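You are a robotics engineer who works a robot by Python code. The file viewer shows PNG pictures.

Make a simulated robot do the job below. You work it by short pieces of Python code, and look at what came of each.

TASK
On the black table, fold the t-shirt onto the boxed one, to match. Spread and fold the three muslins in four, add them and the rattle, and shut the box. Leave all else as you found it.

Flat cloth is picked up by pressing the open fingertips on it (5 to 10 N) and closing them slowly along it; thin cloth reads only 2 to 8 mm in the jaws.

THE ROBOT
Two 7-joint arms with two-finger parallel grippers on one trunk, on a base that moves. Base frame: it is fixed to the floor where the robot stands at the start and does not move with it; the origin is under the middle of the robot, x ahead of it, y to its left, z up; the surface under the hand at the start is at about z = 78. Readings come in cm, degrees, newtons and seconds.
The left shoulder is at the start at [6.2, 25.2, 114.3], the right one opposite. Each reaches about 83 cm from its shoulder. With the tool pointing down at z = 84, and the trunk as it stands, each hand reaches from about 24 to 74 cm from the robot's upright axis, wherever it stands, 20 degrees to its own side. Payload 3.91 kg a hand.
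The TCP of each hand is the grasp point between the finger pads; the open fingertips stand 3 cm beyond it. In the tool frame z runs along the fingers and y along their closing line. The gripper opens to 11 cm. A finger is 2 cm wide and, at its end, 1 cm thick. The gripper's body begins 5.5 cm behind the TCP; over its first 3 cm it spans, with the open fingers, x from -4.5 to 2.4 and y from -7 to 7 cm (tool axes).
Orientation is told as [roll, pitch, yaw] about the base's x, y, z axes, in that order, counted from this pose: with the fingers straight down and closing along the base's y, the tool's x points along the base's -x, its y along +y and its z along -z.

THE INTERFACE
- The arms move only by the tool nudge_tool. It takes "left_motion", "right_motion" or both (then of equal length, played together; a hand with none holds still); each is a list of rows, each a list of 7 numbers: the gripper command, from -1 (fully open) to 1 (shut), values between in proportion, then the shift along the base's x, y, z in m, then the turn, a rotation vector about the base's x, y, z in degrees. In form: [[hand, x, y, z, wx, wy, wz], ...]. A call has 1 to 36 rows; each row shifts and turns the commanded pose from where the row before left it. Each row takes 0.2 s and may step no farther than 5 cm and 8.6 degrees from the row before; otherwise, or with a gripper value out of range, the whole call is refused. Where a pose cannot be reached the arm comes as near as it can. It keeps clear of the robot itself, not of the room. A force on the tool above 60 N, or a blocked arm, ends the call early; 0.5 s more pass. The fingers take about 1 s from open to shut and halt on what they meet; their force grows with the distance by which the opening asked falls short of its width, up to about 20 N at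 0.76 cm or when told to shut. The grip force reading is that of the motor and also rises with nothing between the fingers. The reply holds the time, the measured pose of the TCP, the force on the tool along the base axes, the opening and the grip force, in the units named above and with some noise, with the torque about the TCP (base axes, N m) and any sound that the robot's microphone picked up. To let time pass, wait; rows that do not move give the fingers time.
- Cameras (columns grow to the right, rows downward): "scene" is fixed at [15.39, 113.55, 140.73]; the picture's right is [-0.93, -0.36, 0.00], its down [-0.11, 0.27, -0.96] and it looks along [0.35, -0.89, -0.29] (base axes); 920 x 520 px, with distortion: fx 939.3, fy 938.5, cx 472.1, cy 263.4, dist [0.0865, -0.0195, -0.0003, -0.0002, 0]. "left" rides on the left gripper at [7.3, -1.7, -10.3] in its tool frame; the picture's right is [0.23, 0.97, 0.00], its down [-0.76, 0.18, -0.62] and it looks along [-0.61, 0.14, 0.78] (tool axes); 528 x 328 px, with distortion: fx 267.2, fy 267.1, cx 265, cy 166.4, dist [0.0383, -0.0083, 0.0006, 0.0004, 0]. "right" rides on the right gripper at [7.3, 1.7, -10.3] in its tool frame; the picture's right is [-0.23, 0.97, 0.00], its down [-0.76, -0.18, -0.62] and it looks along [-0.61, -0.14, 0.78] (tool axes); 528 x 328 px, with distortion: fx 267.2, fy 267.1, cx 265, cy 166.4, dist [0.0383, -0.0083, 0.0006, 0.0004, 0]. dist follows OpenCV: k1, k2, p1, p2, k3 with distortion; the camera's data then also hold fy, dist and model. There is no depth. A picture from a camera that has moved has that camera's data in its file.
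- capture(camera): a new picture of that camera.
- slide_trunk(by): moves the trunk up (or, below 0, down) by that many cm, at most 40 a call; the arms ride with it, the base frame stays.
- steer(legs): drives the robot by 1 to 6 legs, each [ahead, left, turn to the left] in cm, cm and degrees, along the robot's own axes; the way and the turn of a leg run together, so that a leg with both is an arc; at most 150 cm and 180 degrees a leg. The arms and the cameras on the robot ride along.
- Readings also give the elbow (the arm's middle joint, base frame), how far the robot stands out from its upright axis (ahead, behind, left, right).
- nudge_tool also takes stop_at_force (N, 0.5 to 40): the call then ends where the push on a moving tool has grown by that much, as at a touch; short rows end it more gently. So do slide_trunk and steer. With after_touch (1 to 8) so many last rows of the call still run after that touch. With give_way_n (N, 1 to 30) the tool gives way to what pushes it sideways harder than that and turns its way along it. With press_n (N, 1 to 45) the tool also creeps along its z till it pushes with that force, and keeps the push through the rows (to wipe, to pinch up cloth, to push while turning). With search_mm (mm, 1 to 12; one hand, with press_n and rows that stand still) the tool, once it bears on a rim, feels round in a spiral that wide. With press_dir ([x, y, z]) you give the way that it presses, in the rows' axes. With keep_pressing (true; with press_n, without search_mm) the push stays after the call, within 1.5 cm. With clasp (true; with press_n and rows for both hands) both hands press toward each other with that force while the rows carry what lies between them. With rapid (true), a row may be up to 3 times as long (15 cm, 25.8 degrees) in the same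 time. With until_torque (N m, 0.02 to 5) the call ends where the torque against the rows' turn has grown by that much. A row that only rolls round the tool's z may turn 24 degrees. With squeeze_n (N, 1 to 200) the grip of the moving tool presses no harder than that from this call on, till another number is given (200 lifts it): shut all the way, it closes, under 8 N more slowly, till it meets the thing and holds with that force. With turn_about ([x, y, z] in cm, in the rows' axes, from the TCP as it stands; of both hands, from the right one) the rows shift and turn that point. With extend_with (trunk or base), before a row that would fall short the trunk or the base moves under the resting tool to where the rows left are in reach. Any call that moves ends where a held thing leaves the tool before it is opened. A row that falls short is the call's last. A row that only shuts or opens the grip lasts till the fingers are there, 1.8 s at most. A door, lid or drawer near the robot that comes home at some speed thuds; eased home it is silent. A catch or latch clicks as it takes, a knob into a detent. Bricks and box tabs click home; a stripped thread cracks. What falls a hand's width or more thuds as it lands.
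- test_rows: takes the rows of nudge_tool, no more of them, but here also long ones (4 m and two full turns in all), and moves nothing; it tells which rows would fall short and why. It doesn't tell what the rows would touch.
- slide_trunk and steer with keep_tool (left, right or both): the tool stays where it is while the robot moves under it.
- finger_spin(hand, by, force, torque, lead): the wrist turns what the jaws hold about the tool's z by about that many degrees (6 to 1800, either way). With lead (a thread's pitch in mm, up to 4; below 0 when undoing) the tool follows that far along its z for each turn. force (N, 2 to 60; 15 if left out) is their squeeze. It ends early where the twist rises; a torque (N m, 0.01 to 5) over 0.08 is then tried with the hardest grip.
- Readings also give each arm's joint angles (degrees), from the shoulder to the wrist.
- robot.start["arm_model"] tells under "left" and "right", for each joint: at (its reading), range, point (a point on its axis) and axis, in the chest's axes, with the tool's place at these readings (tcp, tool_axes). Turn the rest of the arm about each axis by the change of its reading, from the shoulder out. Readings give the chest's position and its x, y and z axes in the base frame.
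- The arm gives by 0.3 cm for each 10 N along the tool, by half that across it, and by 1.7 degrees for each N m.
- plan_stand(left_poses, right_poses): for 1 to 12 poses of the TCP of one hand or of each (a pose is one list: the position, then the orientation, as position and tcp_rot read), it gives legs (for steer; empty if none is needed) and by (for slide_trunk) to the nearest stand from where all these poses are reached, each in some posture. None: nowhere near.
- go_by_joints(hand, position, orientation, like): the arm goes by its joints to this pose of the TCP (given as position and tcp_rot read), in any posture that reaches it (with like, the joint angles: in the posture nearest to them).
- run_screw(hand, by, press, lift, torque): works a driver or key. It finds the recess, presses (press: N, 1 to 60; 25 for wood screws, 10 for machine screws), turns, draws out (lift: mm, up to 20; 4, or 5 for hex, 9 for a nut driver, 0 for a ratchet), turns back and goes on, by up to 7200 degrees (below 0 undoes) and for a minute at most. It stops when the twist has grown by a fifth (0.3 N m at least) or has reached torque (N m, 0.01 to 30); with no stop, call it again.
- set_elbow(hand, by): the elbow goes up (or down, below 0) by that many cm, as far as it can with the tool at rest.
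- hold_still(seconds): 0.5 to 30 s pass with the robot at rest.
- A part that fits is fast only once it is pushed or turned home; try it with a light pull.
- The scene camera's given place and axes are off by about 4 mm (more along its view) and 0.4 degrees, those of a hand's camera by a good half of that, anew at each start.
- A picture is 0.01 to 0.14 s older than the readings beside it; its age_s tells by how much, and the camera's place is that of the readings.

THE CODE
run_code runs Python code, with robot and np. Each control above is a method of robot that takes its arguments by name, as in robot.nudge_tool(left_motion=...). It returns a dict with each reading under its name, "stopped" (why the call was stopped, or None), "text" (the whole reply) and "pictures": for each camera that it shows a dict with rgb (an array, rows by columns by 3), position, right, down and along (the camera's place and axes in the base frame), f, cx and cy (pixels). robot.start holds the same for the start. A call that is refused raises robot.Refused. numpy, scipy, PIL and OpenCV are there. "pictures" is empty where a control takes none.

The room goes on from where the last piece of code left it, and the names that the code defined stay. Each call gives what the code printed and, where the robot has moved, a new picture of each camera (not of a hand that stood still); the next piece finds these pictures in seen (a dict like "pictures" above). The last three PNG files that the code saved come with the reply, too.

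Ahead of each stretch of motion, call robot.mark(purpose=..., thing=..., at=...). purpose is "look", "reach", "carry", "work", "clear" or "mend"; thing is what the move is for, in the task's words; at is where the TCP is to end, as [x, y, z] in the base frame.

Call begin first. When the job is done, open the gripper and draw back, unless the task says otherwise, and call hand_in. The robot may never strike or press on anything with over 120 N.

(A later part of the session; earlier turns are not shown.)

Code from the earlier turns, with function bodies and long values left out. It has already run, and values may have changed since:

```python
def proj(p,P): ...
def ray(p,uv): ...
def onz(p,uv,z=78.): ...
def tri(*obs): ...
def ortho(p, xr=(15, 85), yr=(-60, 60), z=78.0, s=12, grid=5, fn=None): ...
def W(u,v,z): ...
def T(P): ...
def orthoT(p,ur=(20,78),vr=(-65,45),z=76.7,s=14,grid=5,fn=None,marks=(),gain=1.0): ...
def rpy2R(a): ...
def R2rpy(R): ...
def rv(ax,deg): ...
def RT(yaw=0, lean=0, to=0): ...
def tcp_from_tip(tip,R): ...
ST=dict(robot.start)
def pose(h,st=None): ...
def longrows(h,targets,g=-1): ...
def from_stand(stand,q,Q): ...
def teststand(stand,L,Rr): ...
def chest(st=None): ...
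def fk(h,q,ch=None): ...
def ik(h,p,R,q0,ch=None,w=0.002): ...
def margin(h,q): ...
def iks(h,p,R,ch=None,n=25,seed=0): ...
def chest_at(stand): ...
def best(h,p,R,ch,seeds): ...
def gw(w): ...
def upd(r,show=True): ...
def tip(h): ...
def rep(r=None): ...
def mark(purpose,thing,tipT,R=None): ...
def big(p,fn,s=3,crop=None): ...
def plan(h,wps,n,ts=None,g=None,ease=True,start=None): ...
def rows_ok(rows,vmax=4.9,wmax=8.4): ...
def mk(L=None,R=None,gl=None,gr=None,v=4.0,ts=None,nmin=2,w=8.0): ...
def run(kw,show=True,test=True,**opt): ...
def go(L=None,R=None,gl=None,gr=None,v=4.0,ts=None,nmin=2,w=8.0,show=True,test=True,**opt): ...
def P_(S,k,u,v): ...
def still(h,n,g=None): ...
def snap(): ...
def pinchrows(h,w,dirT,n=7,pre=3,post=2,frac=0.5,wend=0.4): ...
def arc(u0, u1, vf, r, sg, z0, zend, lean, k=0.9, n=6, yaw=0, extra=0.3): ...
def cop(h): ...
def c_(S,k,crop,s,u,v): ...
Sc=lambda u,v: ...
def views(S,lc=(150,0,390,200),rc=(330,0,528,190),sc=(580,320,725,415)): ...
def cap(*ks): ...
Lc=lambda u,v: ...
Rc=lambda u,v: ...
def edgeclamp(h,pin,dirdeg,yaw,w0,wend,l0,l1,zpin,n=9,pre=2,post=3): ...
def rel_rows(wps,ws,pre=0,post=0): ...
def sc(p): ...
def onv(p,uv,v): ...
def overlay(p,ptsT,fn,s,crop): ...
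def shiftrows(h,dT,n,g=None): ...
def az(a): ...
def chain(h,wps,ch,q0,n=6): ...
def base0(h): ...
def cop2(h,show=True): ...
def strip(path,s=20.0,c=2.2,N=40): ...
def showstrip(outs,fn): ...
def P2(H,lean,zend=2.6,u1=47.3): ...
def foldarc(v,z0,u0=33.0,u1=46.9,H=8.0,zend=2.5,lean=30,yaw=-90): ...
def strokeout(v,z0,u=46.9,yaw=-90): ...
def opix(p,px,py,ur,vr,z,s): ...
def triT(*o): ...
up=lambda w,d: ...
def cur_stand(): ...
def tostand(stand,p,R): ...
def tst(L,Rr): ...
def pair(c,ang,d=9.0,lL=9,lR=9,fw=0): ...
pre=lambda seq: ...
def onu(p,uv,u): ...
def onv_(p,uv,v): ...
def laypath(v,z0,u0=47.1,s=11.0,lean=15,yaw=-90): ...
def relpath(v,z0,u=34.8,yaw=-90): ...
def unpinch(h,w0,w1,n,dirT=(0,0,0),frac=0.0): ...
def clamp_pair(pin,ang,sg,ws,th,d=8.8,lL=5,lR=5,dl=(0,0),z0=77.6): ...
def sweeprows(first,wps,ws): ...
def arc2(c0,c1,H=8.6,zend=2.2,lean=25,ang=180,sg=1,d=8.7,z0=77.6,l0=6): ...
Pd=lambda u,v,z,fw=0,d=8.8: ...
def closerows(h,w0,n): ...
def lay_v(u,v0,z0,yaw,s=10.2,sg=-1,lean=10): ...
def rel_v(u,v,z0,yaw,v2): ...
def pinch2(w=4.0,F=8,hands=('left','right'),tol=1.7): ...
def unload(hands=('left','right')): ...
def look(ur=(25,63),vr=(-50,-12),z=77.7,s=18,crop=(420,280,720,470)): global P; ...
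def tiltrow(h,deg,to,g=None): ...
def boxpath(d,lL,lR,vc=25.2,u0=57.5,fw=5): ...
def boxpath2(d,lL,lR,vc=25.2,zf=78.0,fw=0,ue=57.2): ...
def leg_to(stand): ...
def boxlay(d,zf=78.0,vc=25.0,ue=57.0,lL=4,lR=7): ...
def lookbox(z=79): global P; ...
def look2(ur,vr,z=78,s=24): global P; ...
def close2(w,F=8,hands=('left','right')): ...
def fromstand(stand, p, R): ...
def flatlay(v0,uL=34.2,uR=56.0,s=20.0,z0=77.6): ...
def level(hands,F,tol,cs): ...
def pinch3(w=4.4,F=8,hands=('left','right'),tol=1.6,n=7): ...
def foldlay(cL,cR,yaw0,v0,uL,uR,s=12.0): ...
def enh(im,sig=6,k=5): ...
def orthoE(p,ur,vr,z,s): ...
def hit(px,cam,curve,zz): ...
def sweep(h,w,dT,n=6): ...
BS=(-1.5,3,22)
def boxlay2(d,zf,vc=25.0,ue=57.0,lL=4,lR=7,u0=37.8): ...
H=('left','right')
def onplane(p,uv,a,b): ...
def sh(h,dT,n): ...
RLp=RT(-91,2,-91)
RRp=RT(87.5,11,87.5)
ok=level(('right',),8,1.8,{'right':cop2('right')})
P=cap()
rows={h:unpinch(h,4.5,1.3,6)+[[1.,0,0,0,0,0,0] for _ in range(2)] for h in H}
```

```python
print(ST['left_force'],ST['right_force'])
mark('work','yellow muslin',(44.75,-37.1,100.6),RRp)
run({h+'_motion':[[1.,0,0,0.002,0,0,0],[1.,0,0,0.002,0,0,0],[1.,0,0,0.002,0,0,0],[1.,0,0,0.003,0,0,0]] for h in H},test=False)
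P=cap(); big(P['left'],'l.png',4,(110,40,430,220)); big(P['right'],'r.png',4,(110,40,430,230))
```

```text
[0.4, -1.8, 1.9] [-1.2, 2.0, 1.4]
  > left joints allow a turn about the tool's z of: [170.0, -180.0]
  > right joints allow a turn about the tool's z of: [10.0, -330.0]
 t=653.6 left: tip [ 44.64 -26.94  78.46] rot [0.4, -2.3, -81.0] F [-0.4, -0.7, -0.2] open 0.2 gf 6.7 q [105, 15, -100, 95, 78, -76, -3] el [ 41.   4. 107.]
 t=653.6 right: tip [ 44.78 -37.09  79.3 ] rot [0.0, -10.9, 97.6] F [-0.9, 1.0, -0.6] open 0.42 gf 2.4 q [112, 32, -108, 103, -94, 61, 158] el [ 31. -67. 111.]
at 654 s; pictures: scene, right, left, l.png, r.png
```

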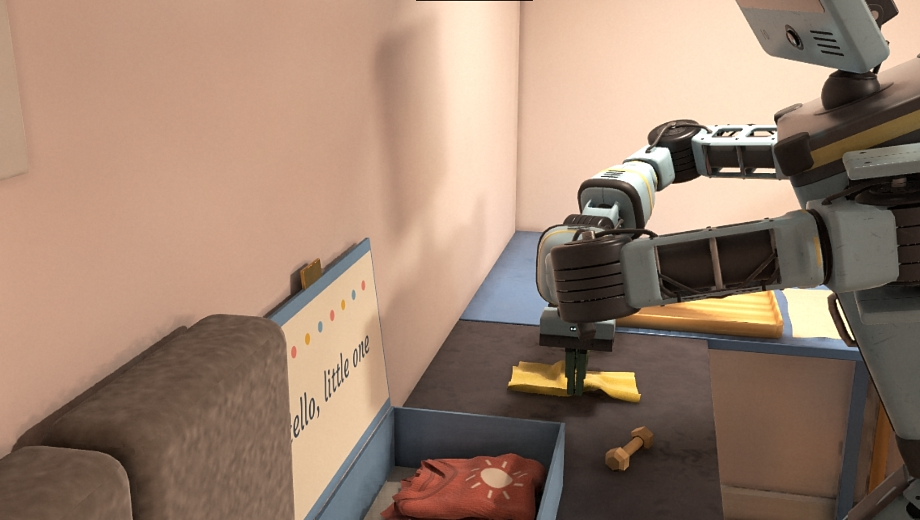

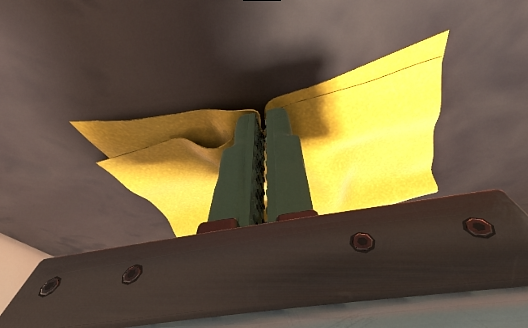

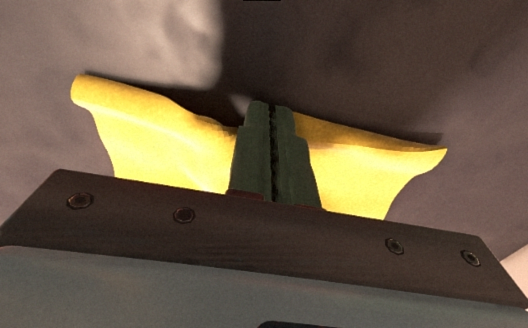

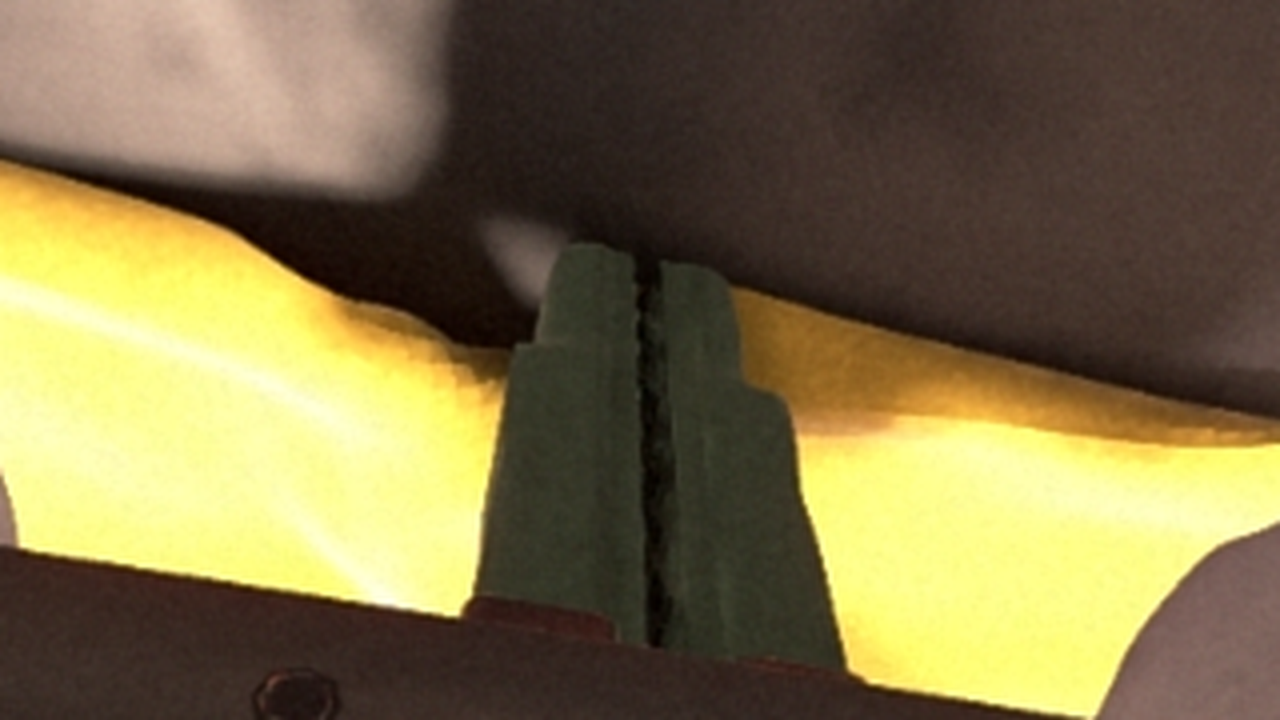

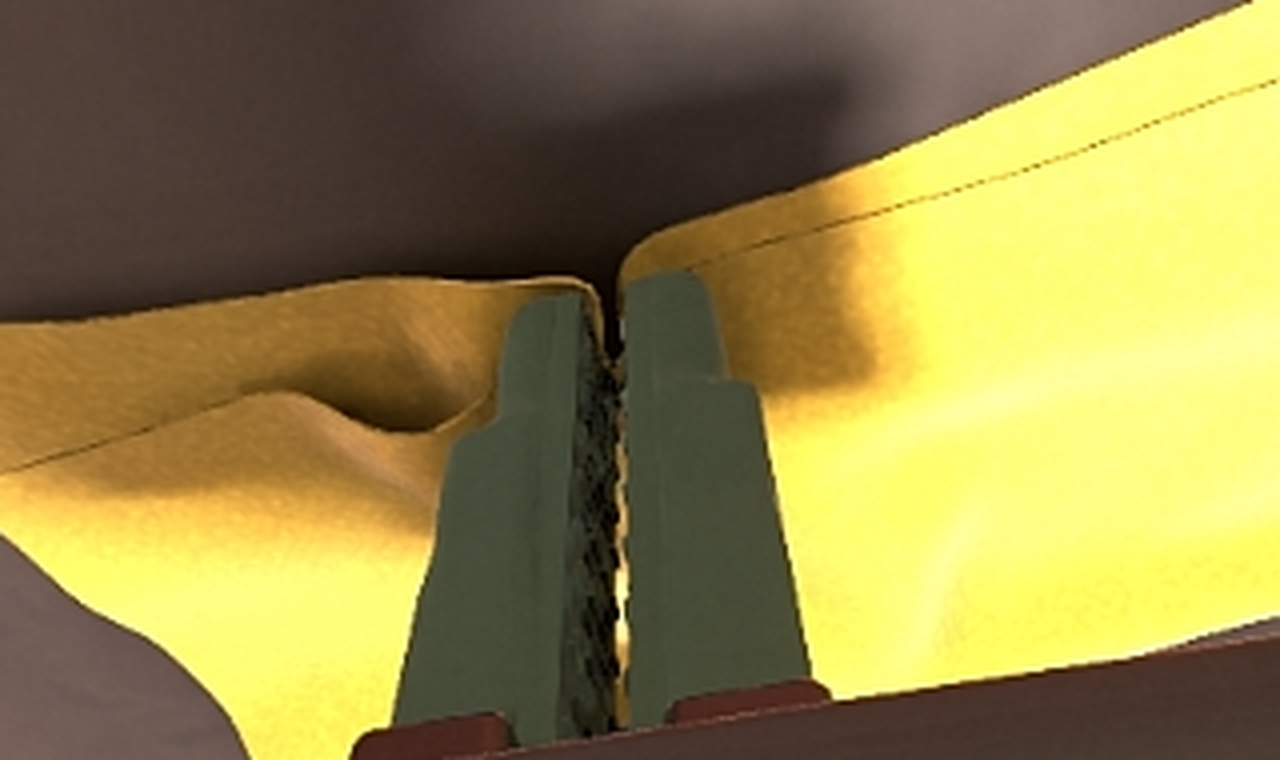

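```python
go([((44.65,-27.1,81),RLp)],[((44.75,-37.1,81.7),RT(88,10,88))],nmin=5)
look((29,62),(-44,-20),77.8,24); big(P['left'],'l.png',4,(110,40,430,220)); big(P['scene'],'s.png',8,(490,320,670,430))
```

```text
> left joints allow a turn about the tool's z of: [170.0, -180.0]
  > right joints allow a turn about the tool's z of: [10.0, -330.0]
 t=654.9 left: tip [ 44.73 -27.06  81.04] rot [-0.2, -1.9, -80.9] F [-0.3, -0.1, -0.1] open 0.2 gf 6.1 q [107, 15, -98, 96, 80, -79, -3] el [ 41.   4. 108.]
 t=654.9 right: tip [ 44.73 -37.08  81.68] rot [0.3, -10.3, 97.5] F [-0.8, 0.6, -0.7] open 0.41 gf 2.1 q [114, 32, -106, 104, -92, 64, 158] el [ 31. -67. 112.]
at 655 s; pictures: scene, right, left, o.png, l.png, s.png
```

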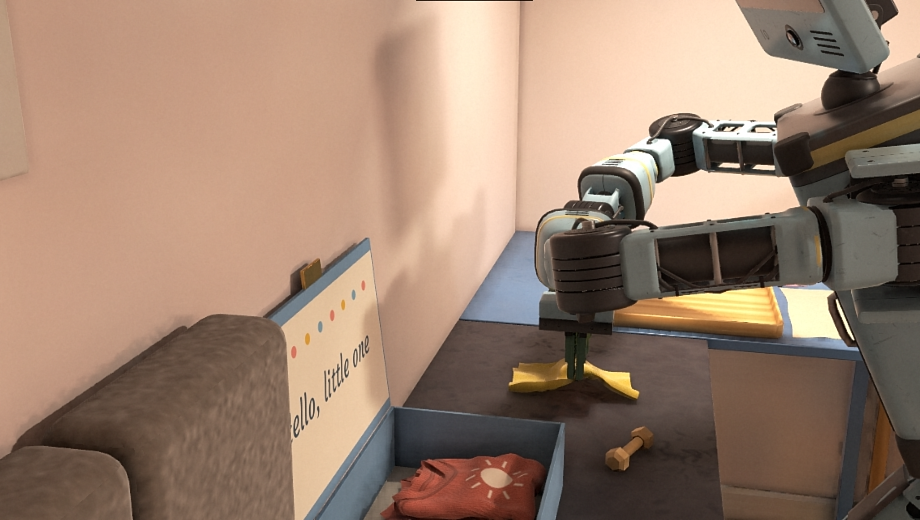

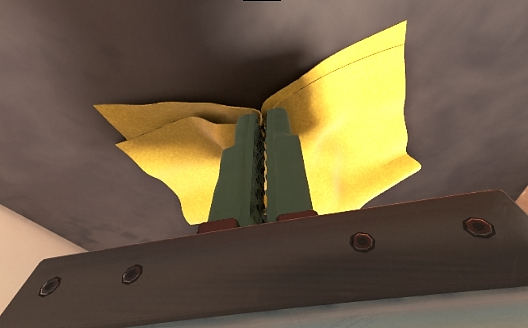

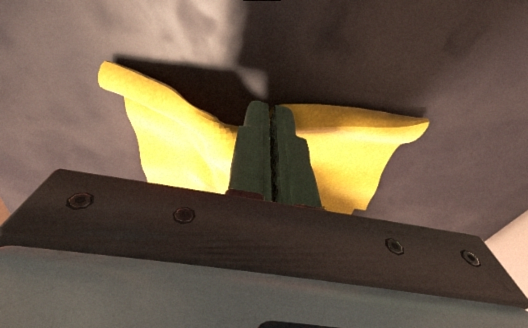

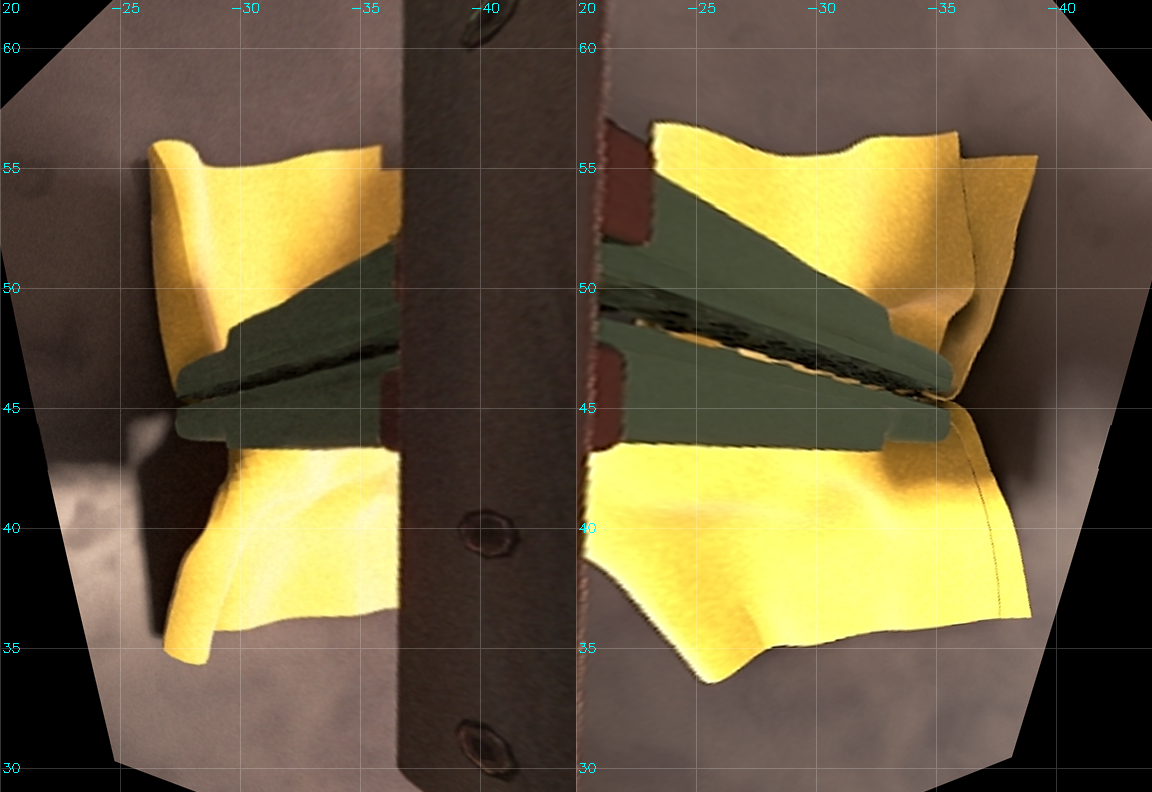

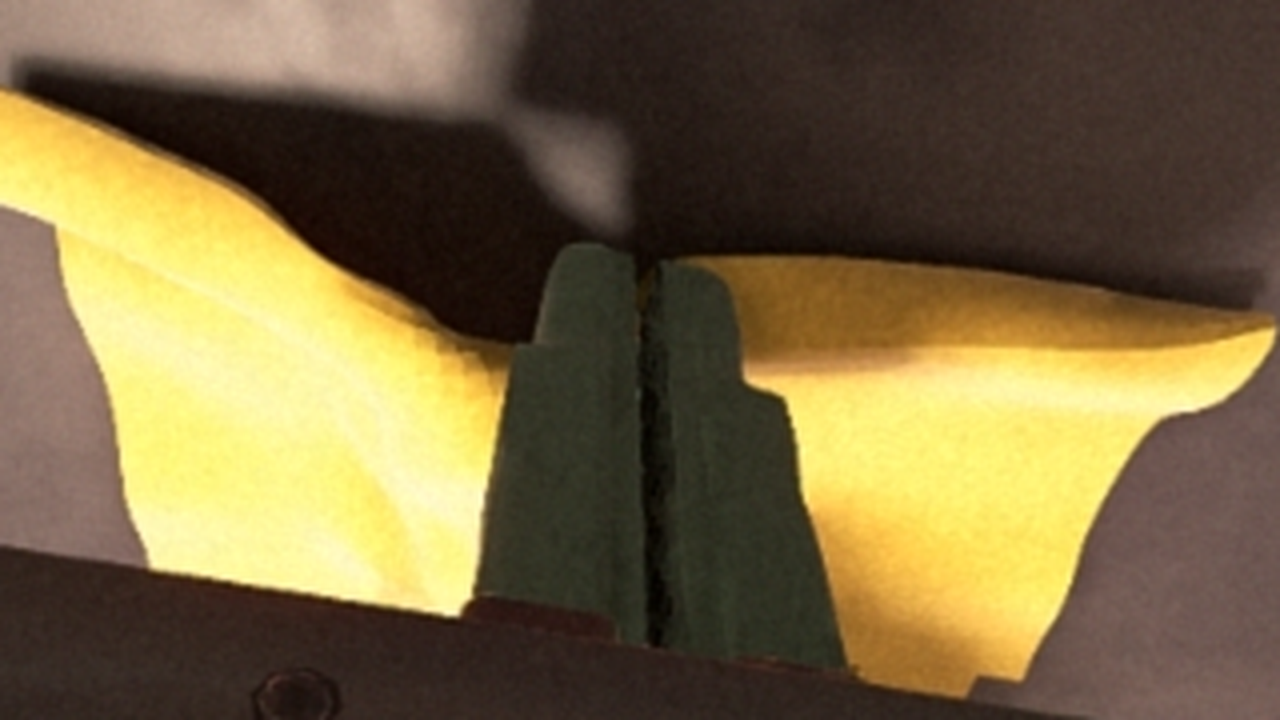

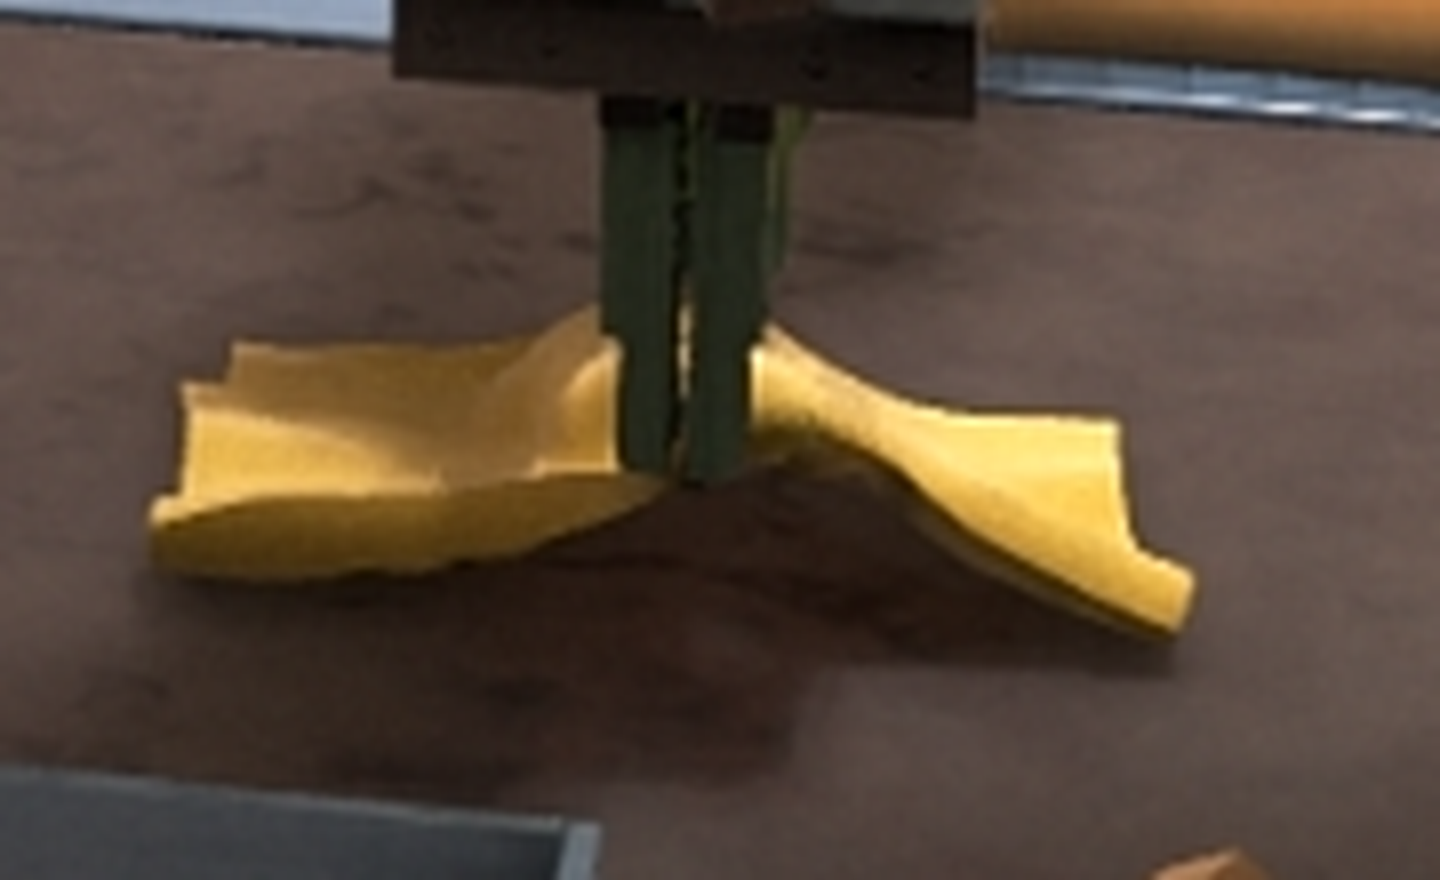

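```python
ps=[pair((44.7,-32.1,91),90,10.0,3,8),pair((44.8,-32.1,100),90.5,10.0,4,7)]
go([p[0] for p in ps],[p[1] for p in ps],v=2.4)
P=cap(); big(P['scene'],'s.png',8,(500,220,670,350)); big(P['left'],'l.png',4,(130,10,410,220)); big(P['right'],'r.png',4,(130,10,410,230))
```

```text
> left joints allow a turn about the tool's z of: [170.0, -210.0]
  > right joints allow a turn about the tool's z of: [20.0, -330.0]
 t=657.6 left: tip [ 44.68 -27.14  99.97] rot [0.2, -3.8, -79.9] F [-0.1, -0.2, -0.2] open 0.2 gf 6.5 q [123, 17, -85, 99, 98, -92, -1] el [ 41.   5. 118.]
 t=657.6 right: tip [ 44.84 -37.15 100.61] rot [-0.3, -6.8, 101.1] F [-0.9, 0.2, -0.6] open 0.41 gf 1.9 q [132, 32, -95, 105, -74, 83, 155] el [ 30. -67. 122.]
at 658 s; pictures: scene, right, left, s.png, l.png, r.png
```

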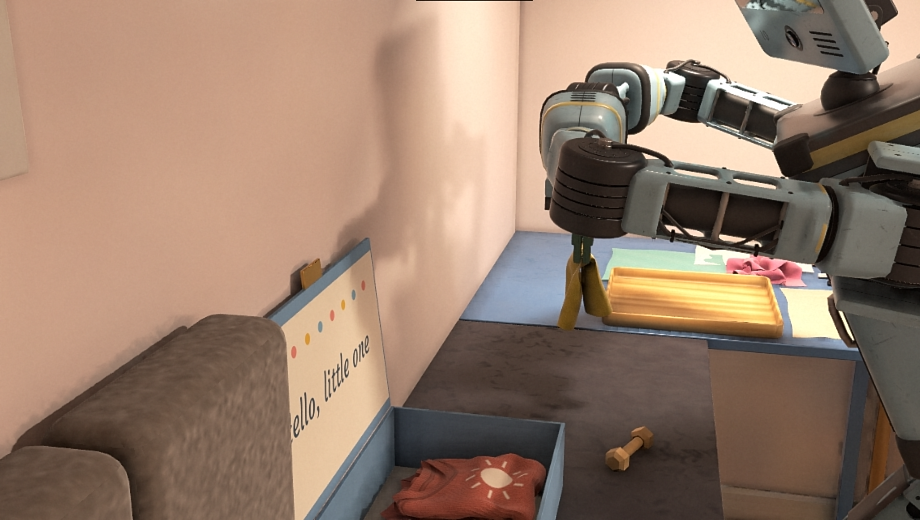

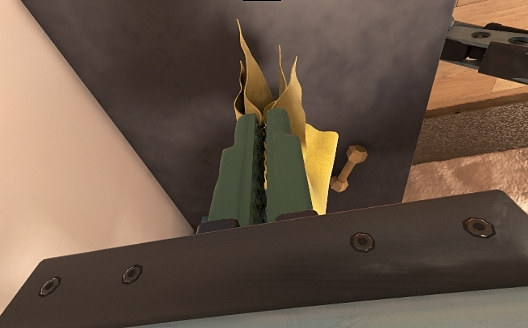

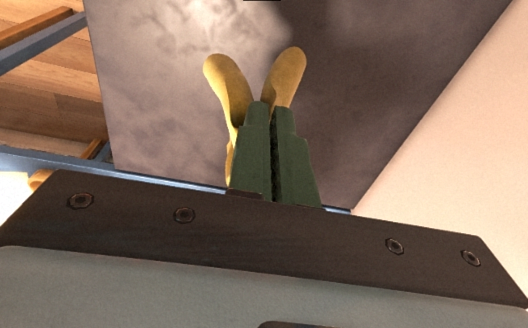

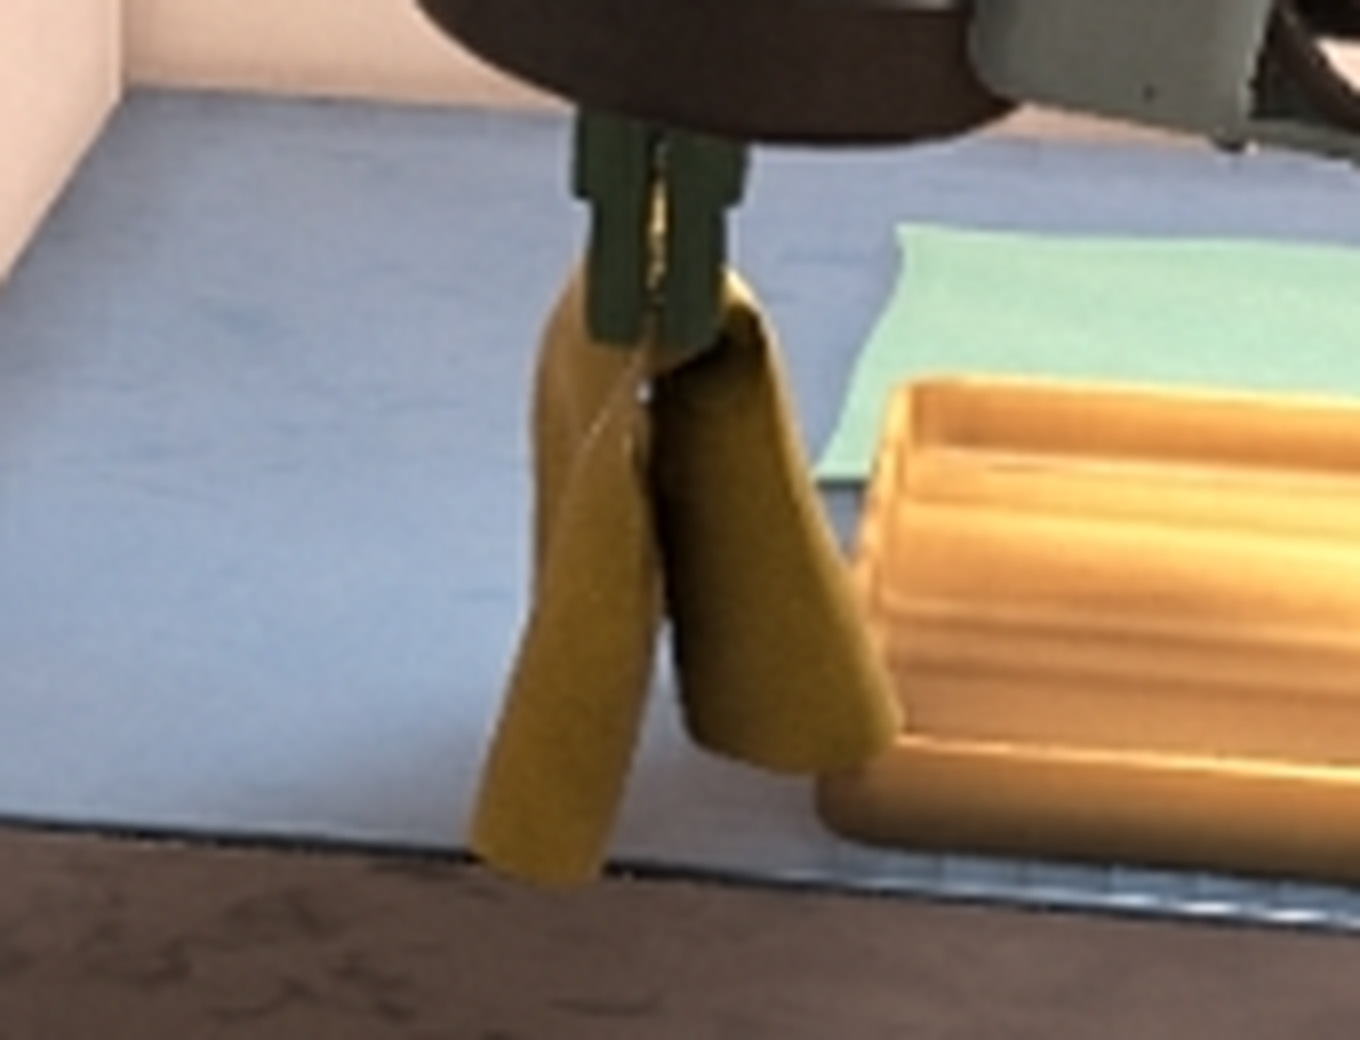

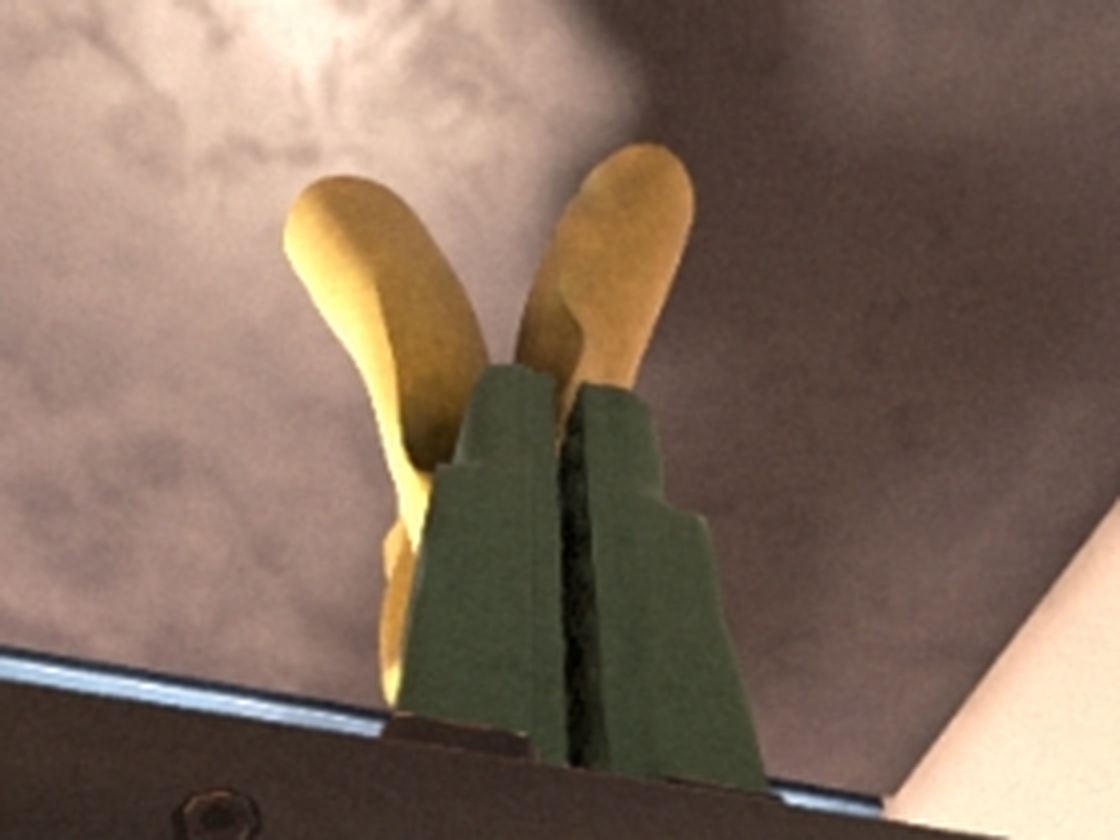

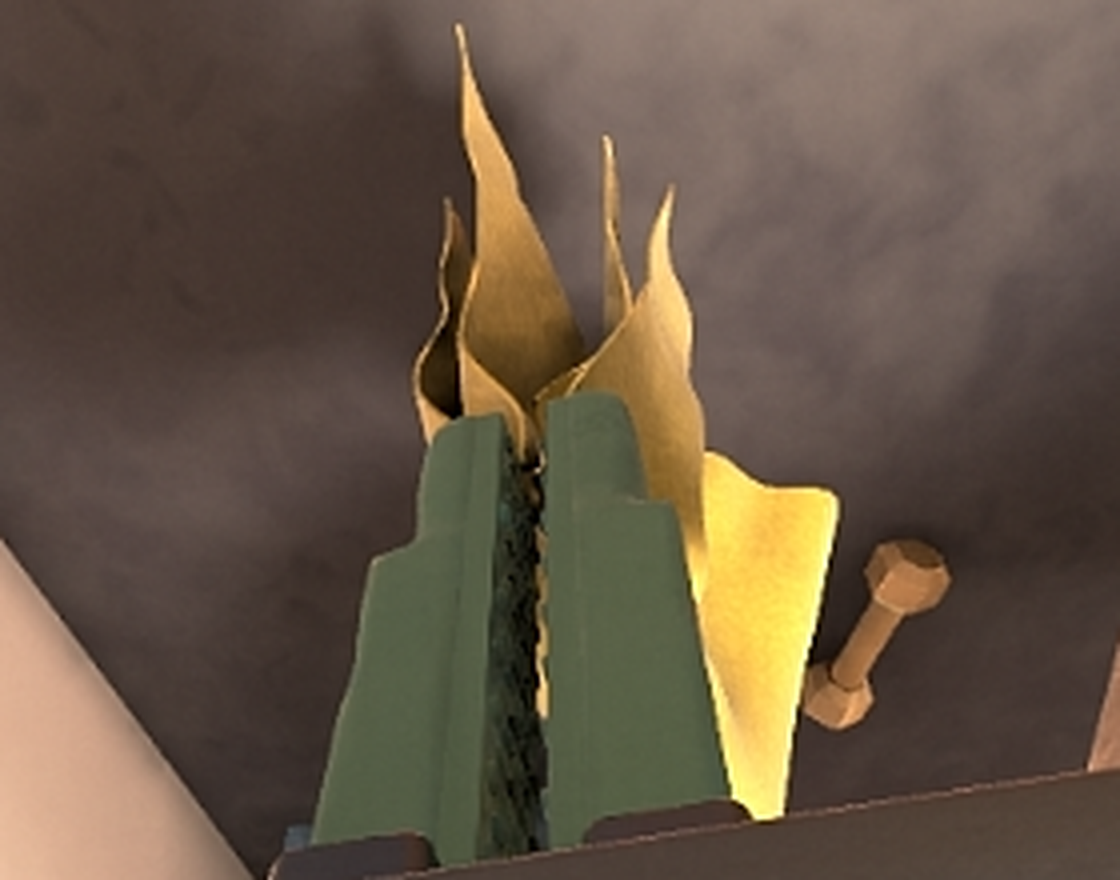

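```python
mark('carry','yellow muslin',(58,24.8,83))
upd(robot.steer(legs=[leg_to(BS)]))
print(cur_stand())
L,Rr=boxlay2(10.0,81.2,vc=24.8,ue=58.0,u0=39.3)
print([tuple(np.round(x[0],1)) for x in L]); print(tst(L,Rr))
```

```text
t=660.9 left: tip [43.08 13.19 99.94] rot [0.2, -3.8, -62.1] F [-0.2, -0.2, -0.3] open 0.2 gf 6.9 q [123, 17, -85, 99, 98, -92, -1] el [ 30.  42. 118.]
 t=660.9 right: tip [ 46.25   3.68 100.63] rot [-0.3, -6.7, 118.9] F [-0.7, 0.2, -0.8] open 0.41 gf 1.9 q [132, 32, -95, 105, -74, 83, 155] el [ 41. -29. 122.]
(np.float64(-1.6653046362993227), np.float64(3.1672954501151263), 22.0)
[(np.float64(39.2), np.float64(25.8), np.float64(99.0)), (np.float64(39.0), np.float64(29.3), np.float64(94.4)), (np.float64(42.5), np.float64(29.8), np.float64(92.6)), (np.float64(46.8), np.float64(29.8), np.float64(90.6)), (np.float64(50.5), np.float64(29.8), np.float64(87.7)), (np.float64(54.0), np.float64(29.8), np.float64(85.4)), (np.float64(58.0), np.float64(29.8), np.float64(83.2))]
every row is in reach
at 661 s; pictures: scene, right, left
```

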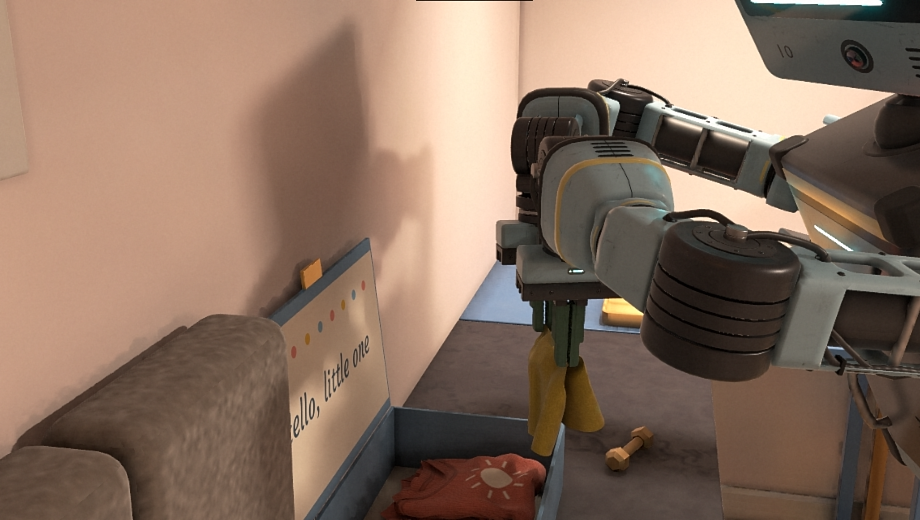

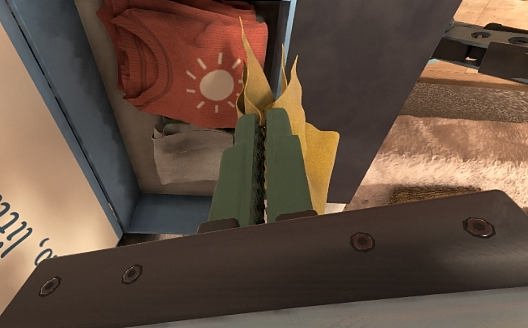

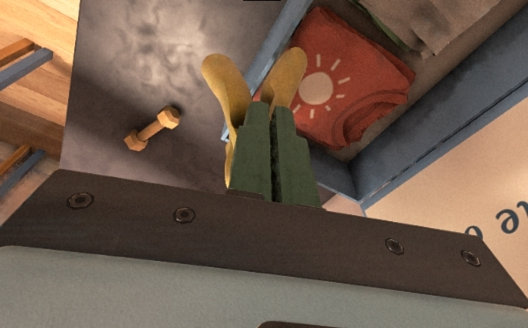

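```python
go(L,Rr,v=2.8)
lookbox(81.5); big(P['left'],'l.png',5,(60,0,340,200)); big(P['right'],'r.png',5,(200,20,480,220))
```

```text
> left joints allow a turn about the tool's z of: [100.0, -240.0]
  > right joints allow a turn about the tool's z of: [30.0, -310.0]
 t=666.0 left: tip [58.   29.7  83.22] rot [-5.9, -4.0, -79.5] F [-0.6, -0.4, -0.1] open 0.2 gf 6.3 q [107, 12, -89, 44, 90, -87, -69] el [ 31.  39. 109.]
 t=666.0 right: tip [57.97 19.68 83.86] rot [6.1, -7.1, 99.5] F [-0.8, 0.0, -0.6] open 0.41 gf 1.9 q [116, -12, -122, 30, -53, 73, 138] el [ 39.  -4. 112.]
at 666 s; pictures: scene, right, left, o.png, l.png, r.png
```

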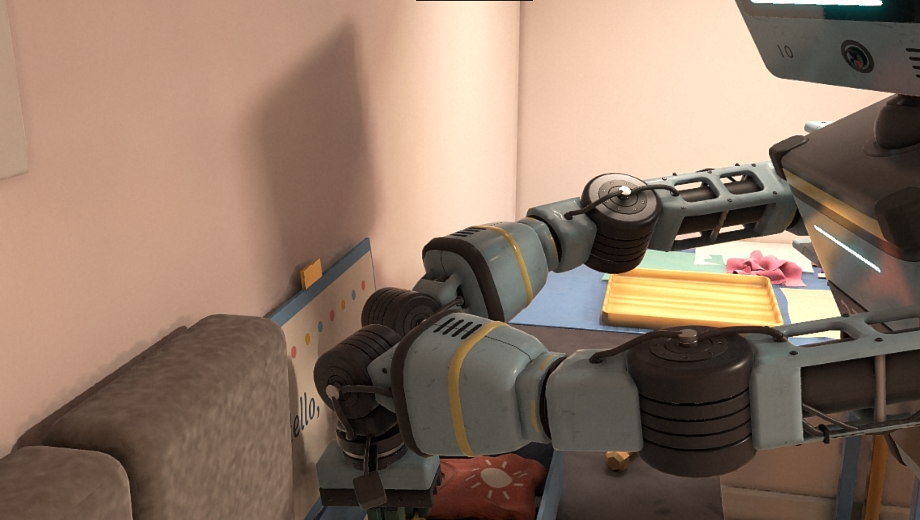

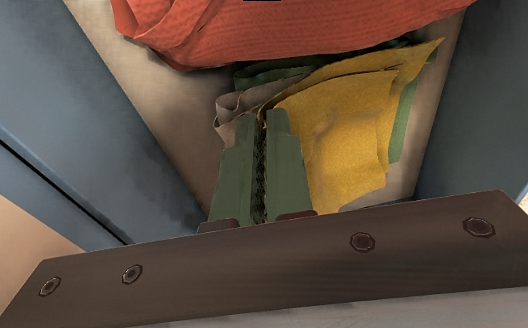

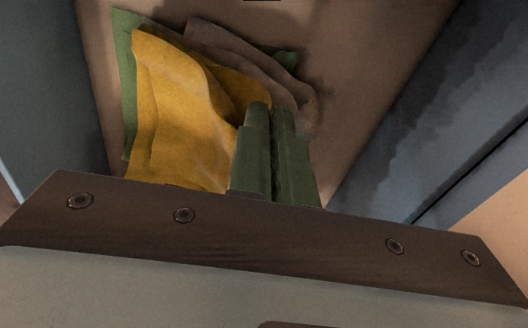

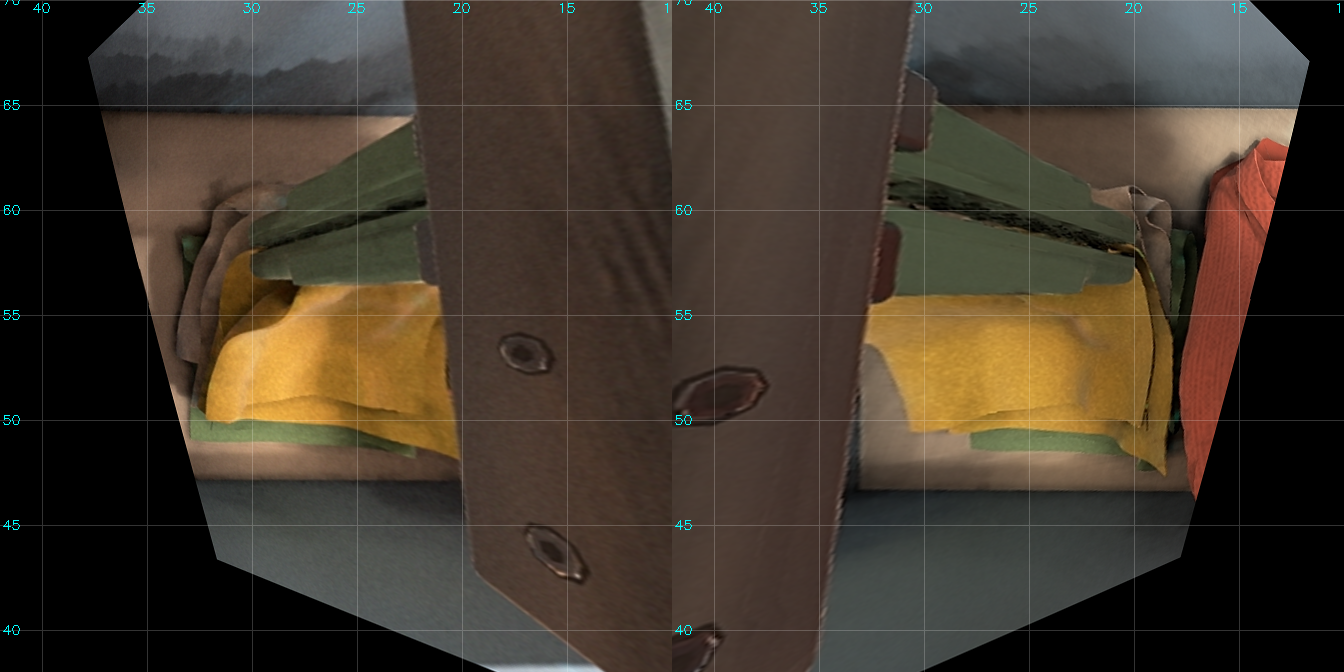

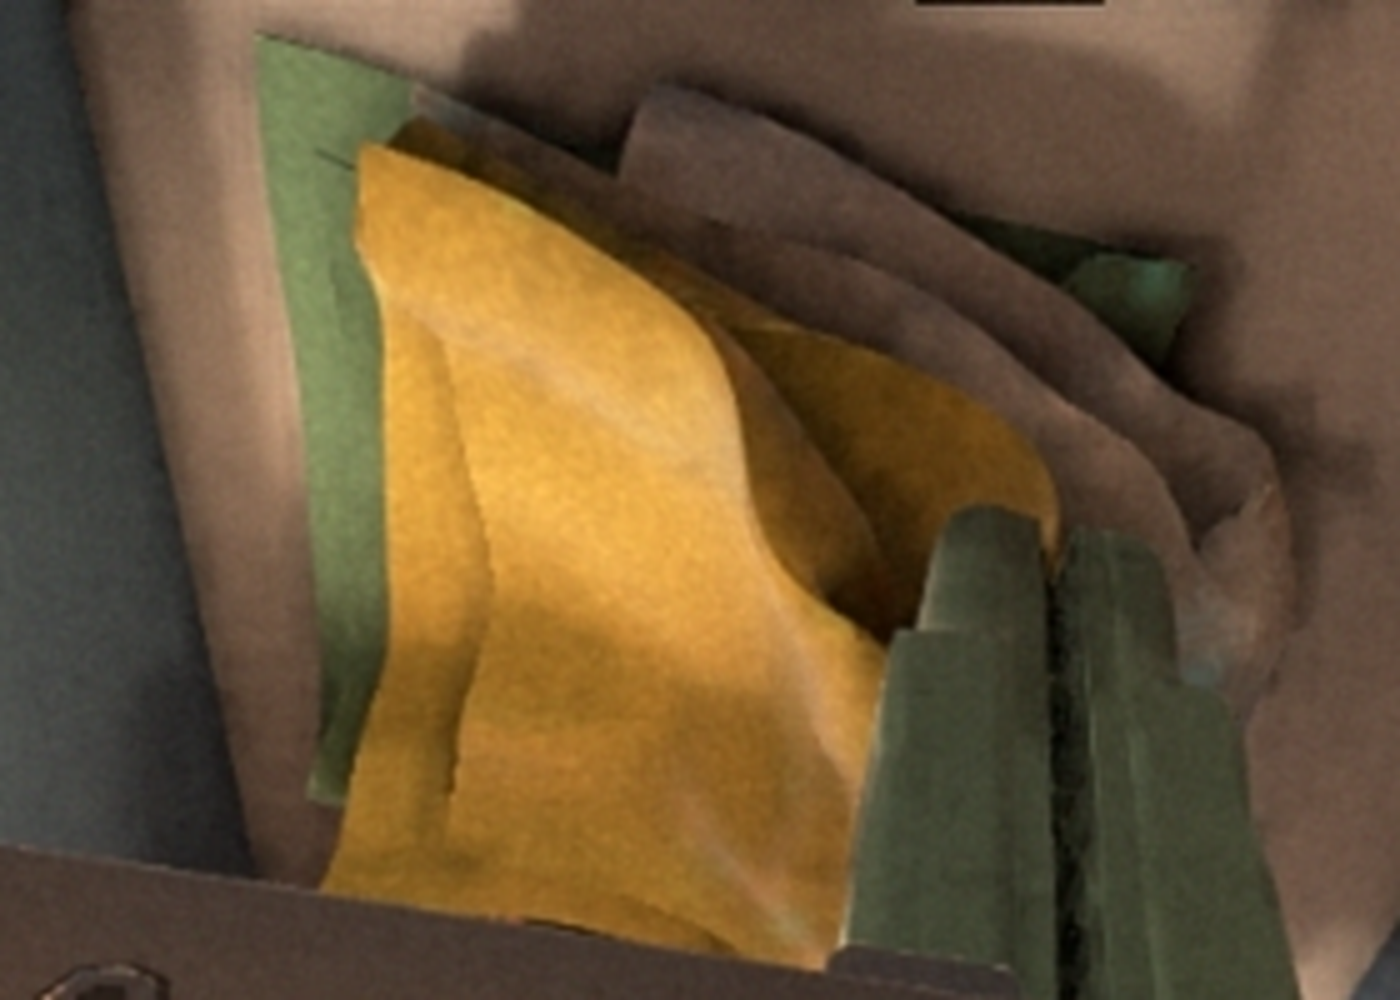

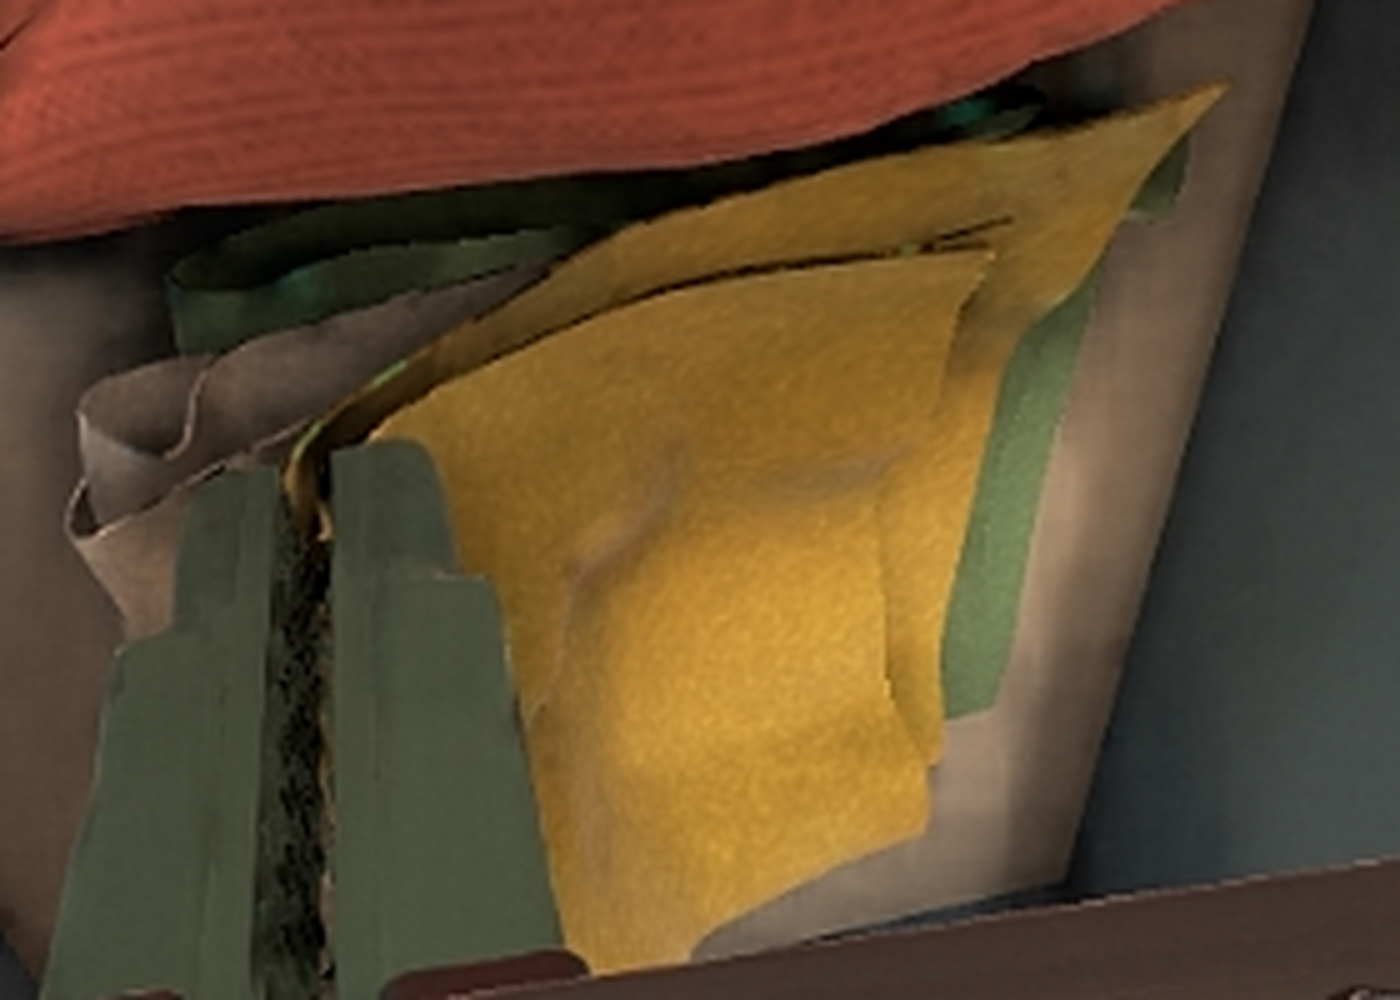

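```python
zf=81.2
ps=[pair(c,90,10.0,4,7,f) for c,f in [((58.5,24.8,zf+1.7),-4),((59.0,24.8,zf+2.1),-2),((58.8,24.8,zf+4.6),0),((56.0,24.8,89.0),0)]]
g=[(0,0.3),(0.35,3.6),(1,3.6)]
mark('clear','yellow muslin',(56,24.8,89))
go([p[0] for p in ps],[p[1] for p in ps],gl=g,gr=g,ts=[.2,.42,.68,1],nmin=10)
lookbox(81.8); big(P['left'],'l.png',3); big(P['right'],'r.png',3); B1=P
```

```text
> left joints allow a turn about the tool's z of: [110.0, -230.0]
  > right joints allow a turn about the tool's z of: [20.0, -330.0]
 t=668.3 left: tip [56.   29.77 89.  ] rot [-0.2, -4.0, -79.9] F [-0.3, 0.4, -0.2] open 3.6 gf 0.1 q [112, 22, -89, 66, 90, -86, -58] el [ 29.  45. 112.]
 t=668.3 right: tip [56.03 19.79 89.46] rot [-0.1, -7.0, 99.8] F [-0.7, 0.0, -0.6] open 3.62 gf 0.0 q [129, -5, -122, 55, -56, 65, 152] el [ 40.  -8. 120.]
at 668 s; pictures: scene, right, left, o.png, l.png, r.png
```

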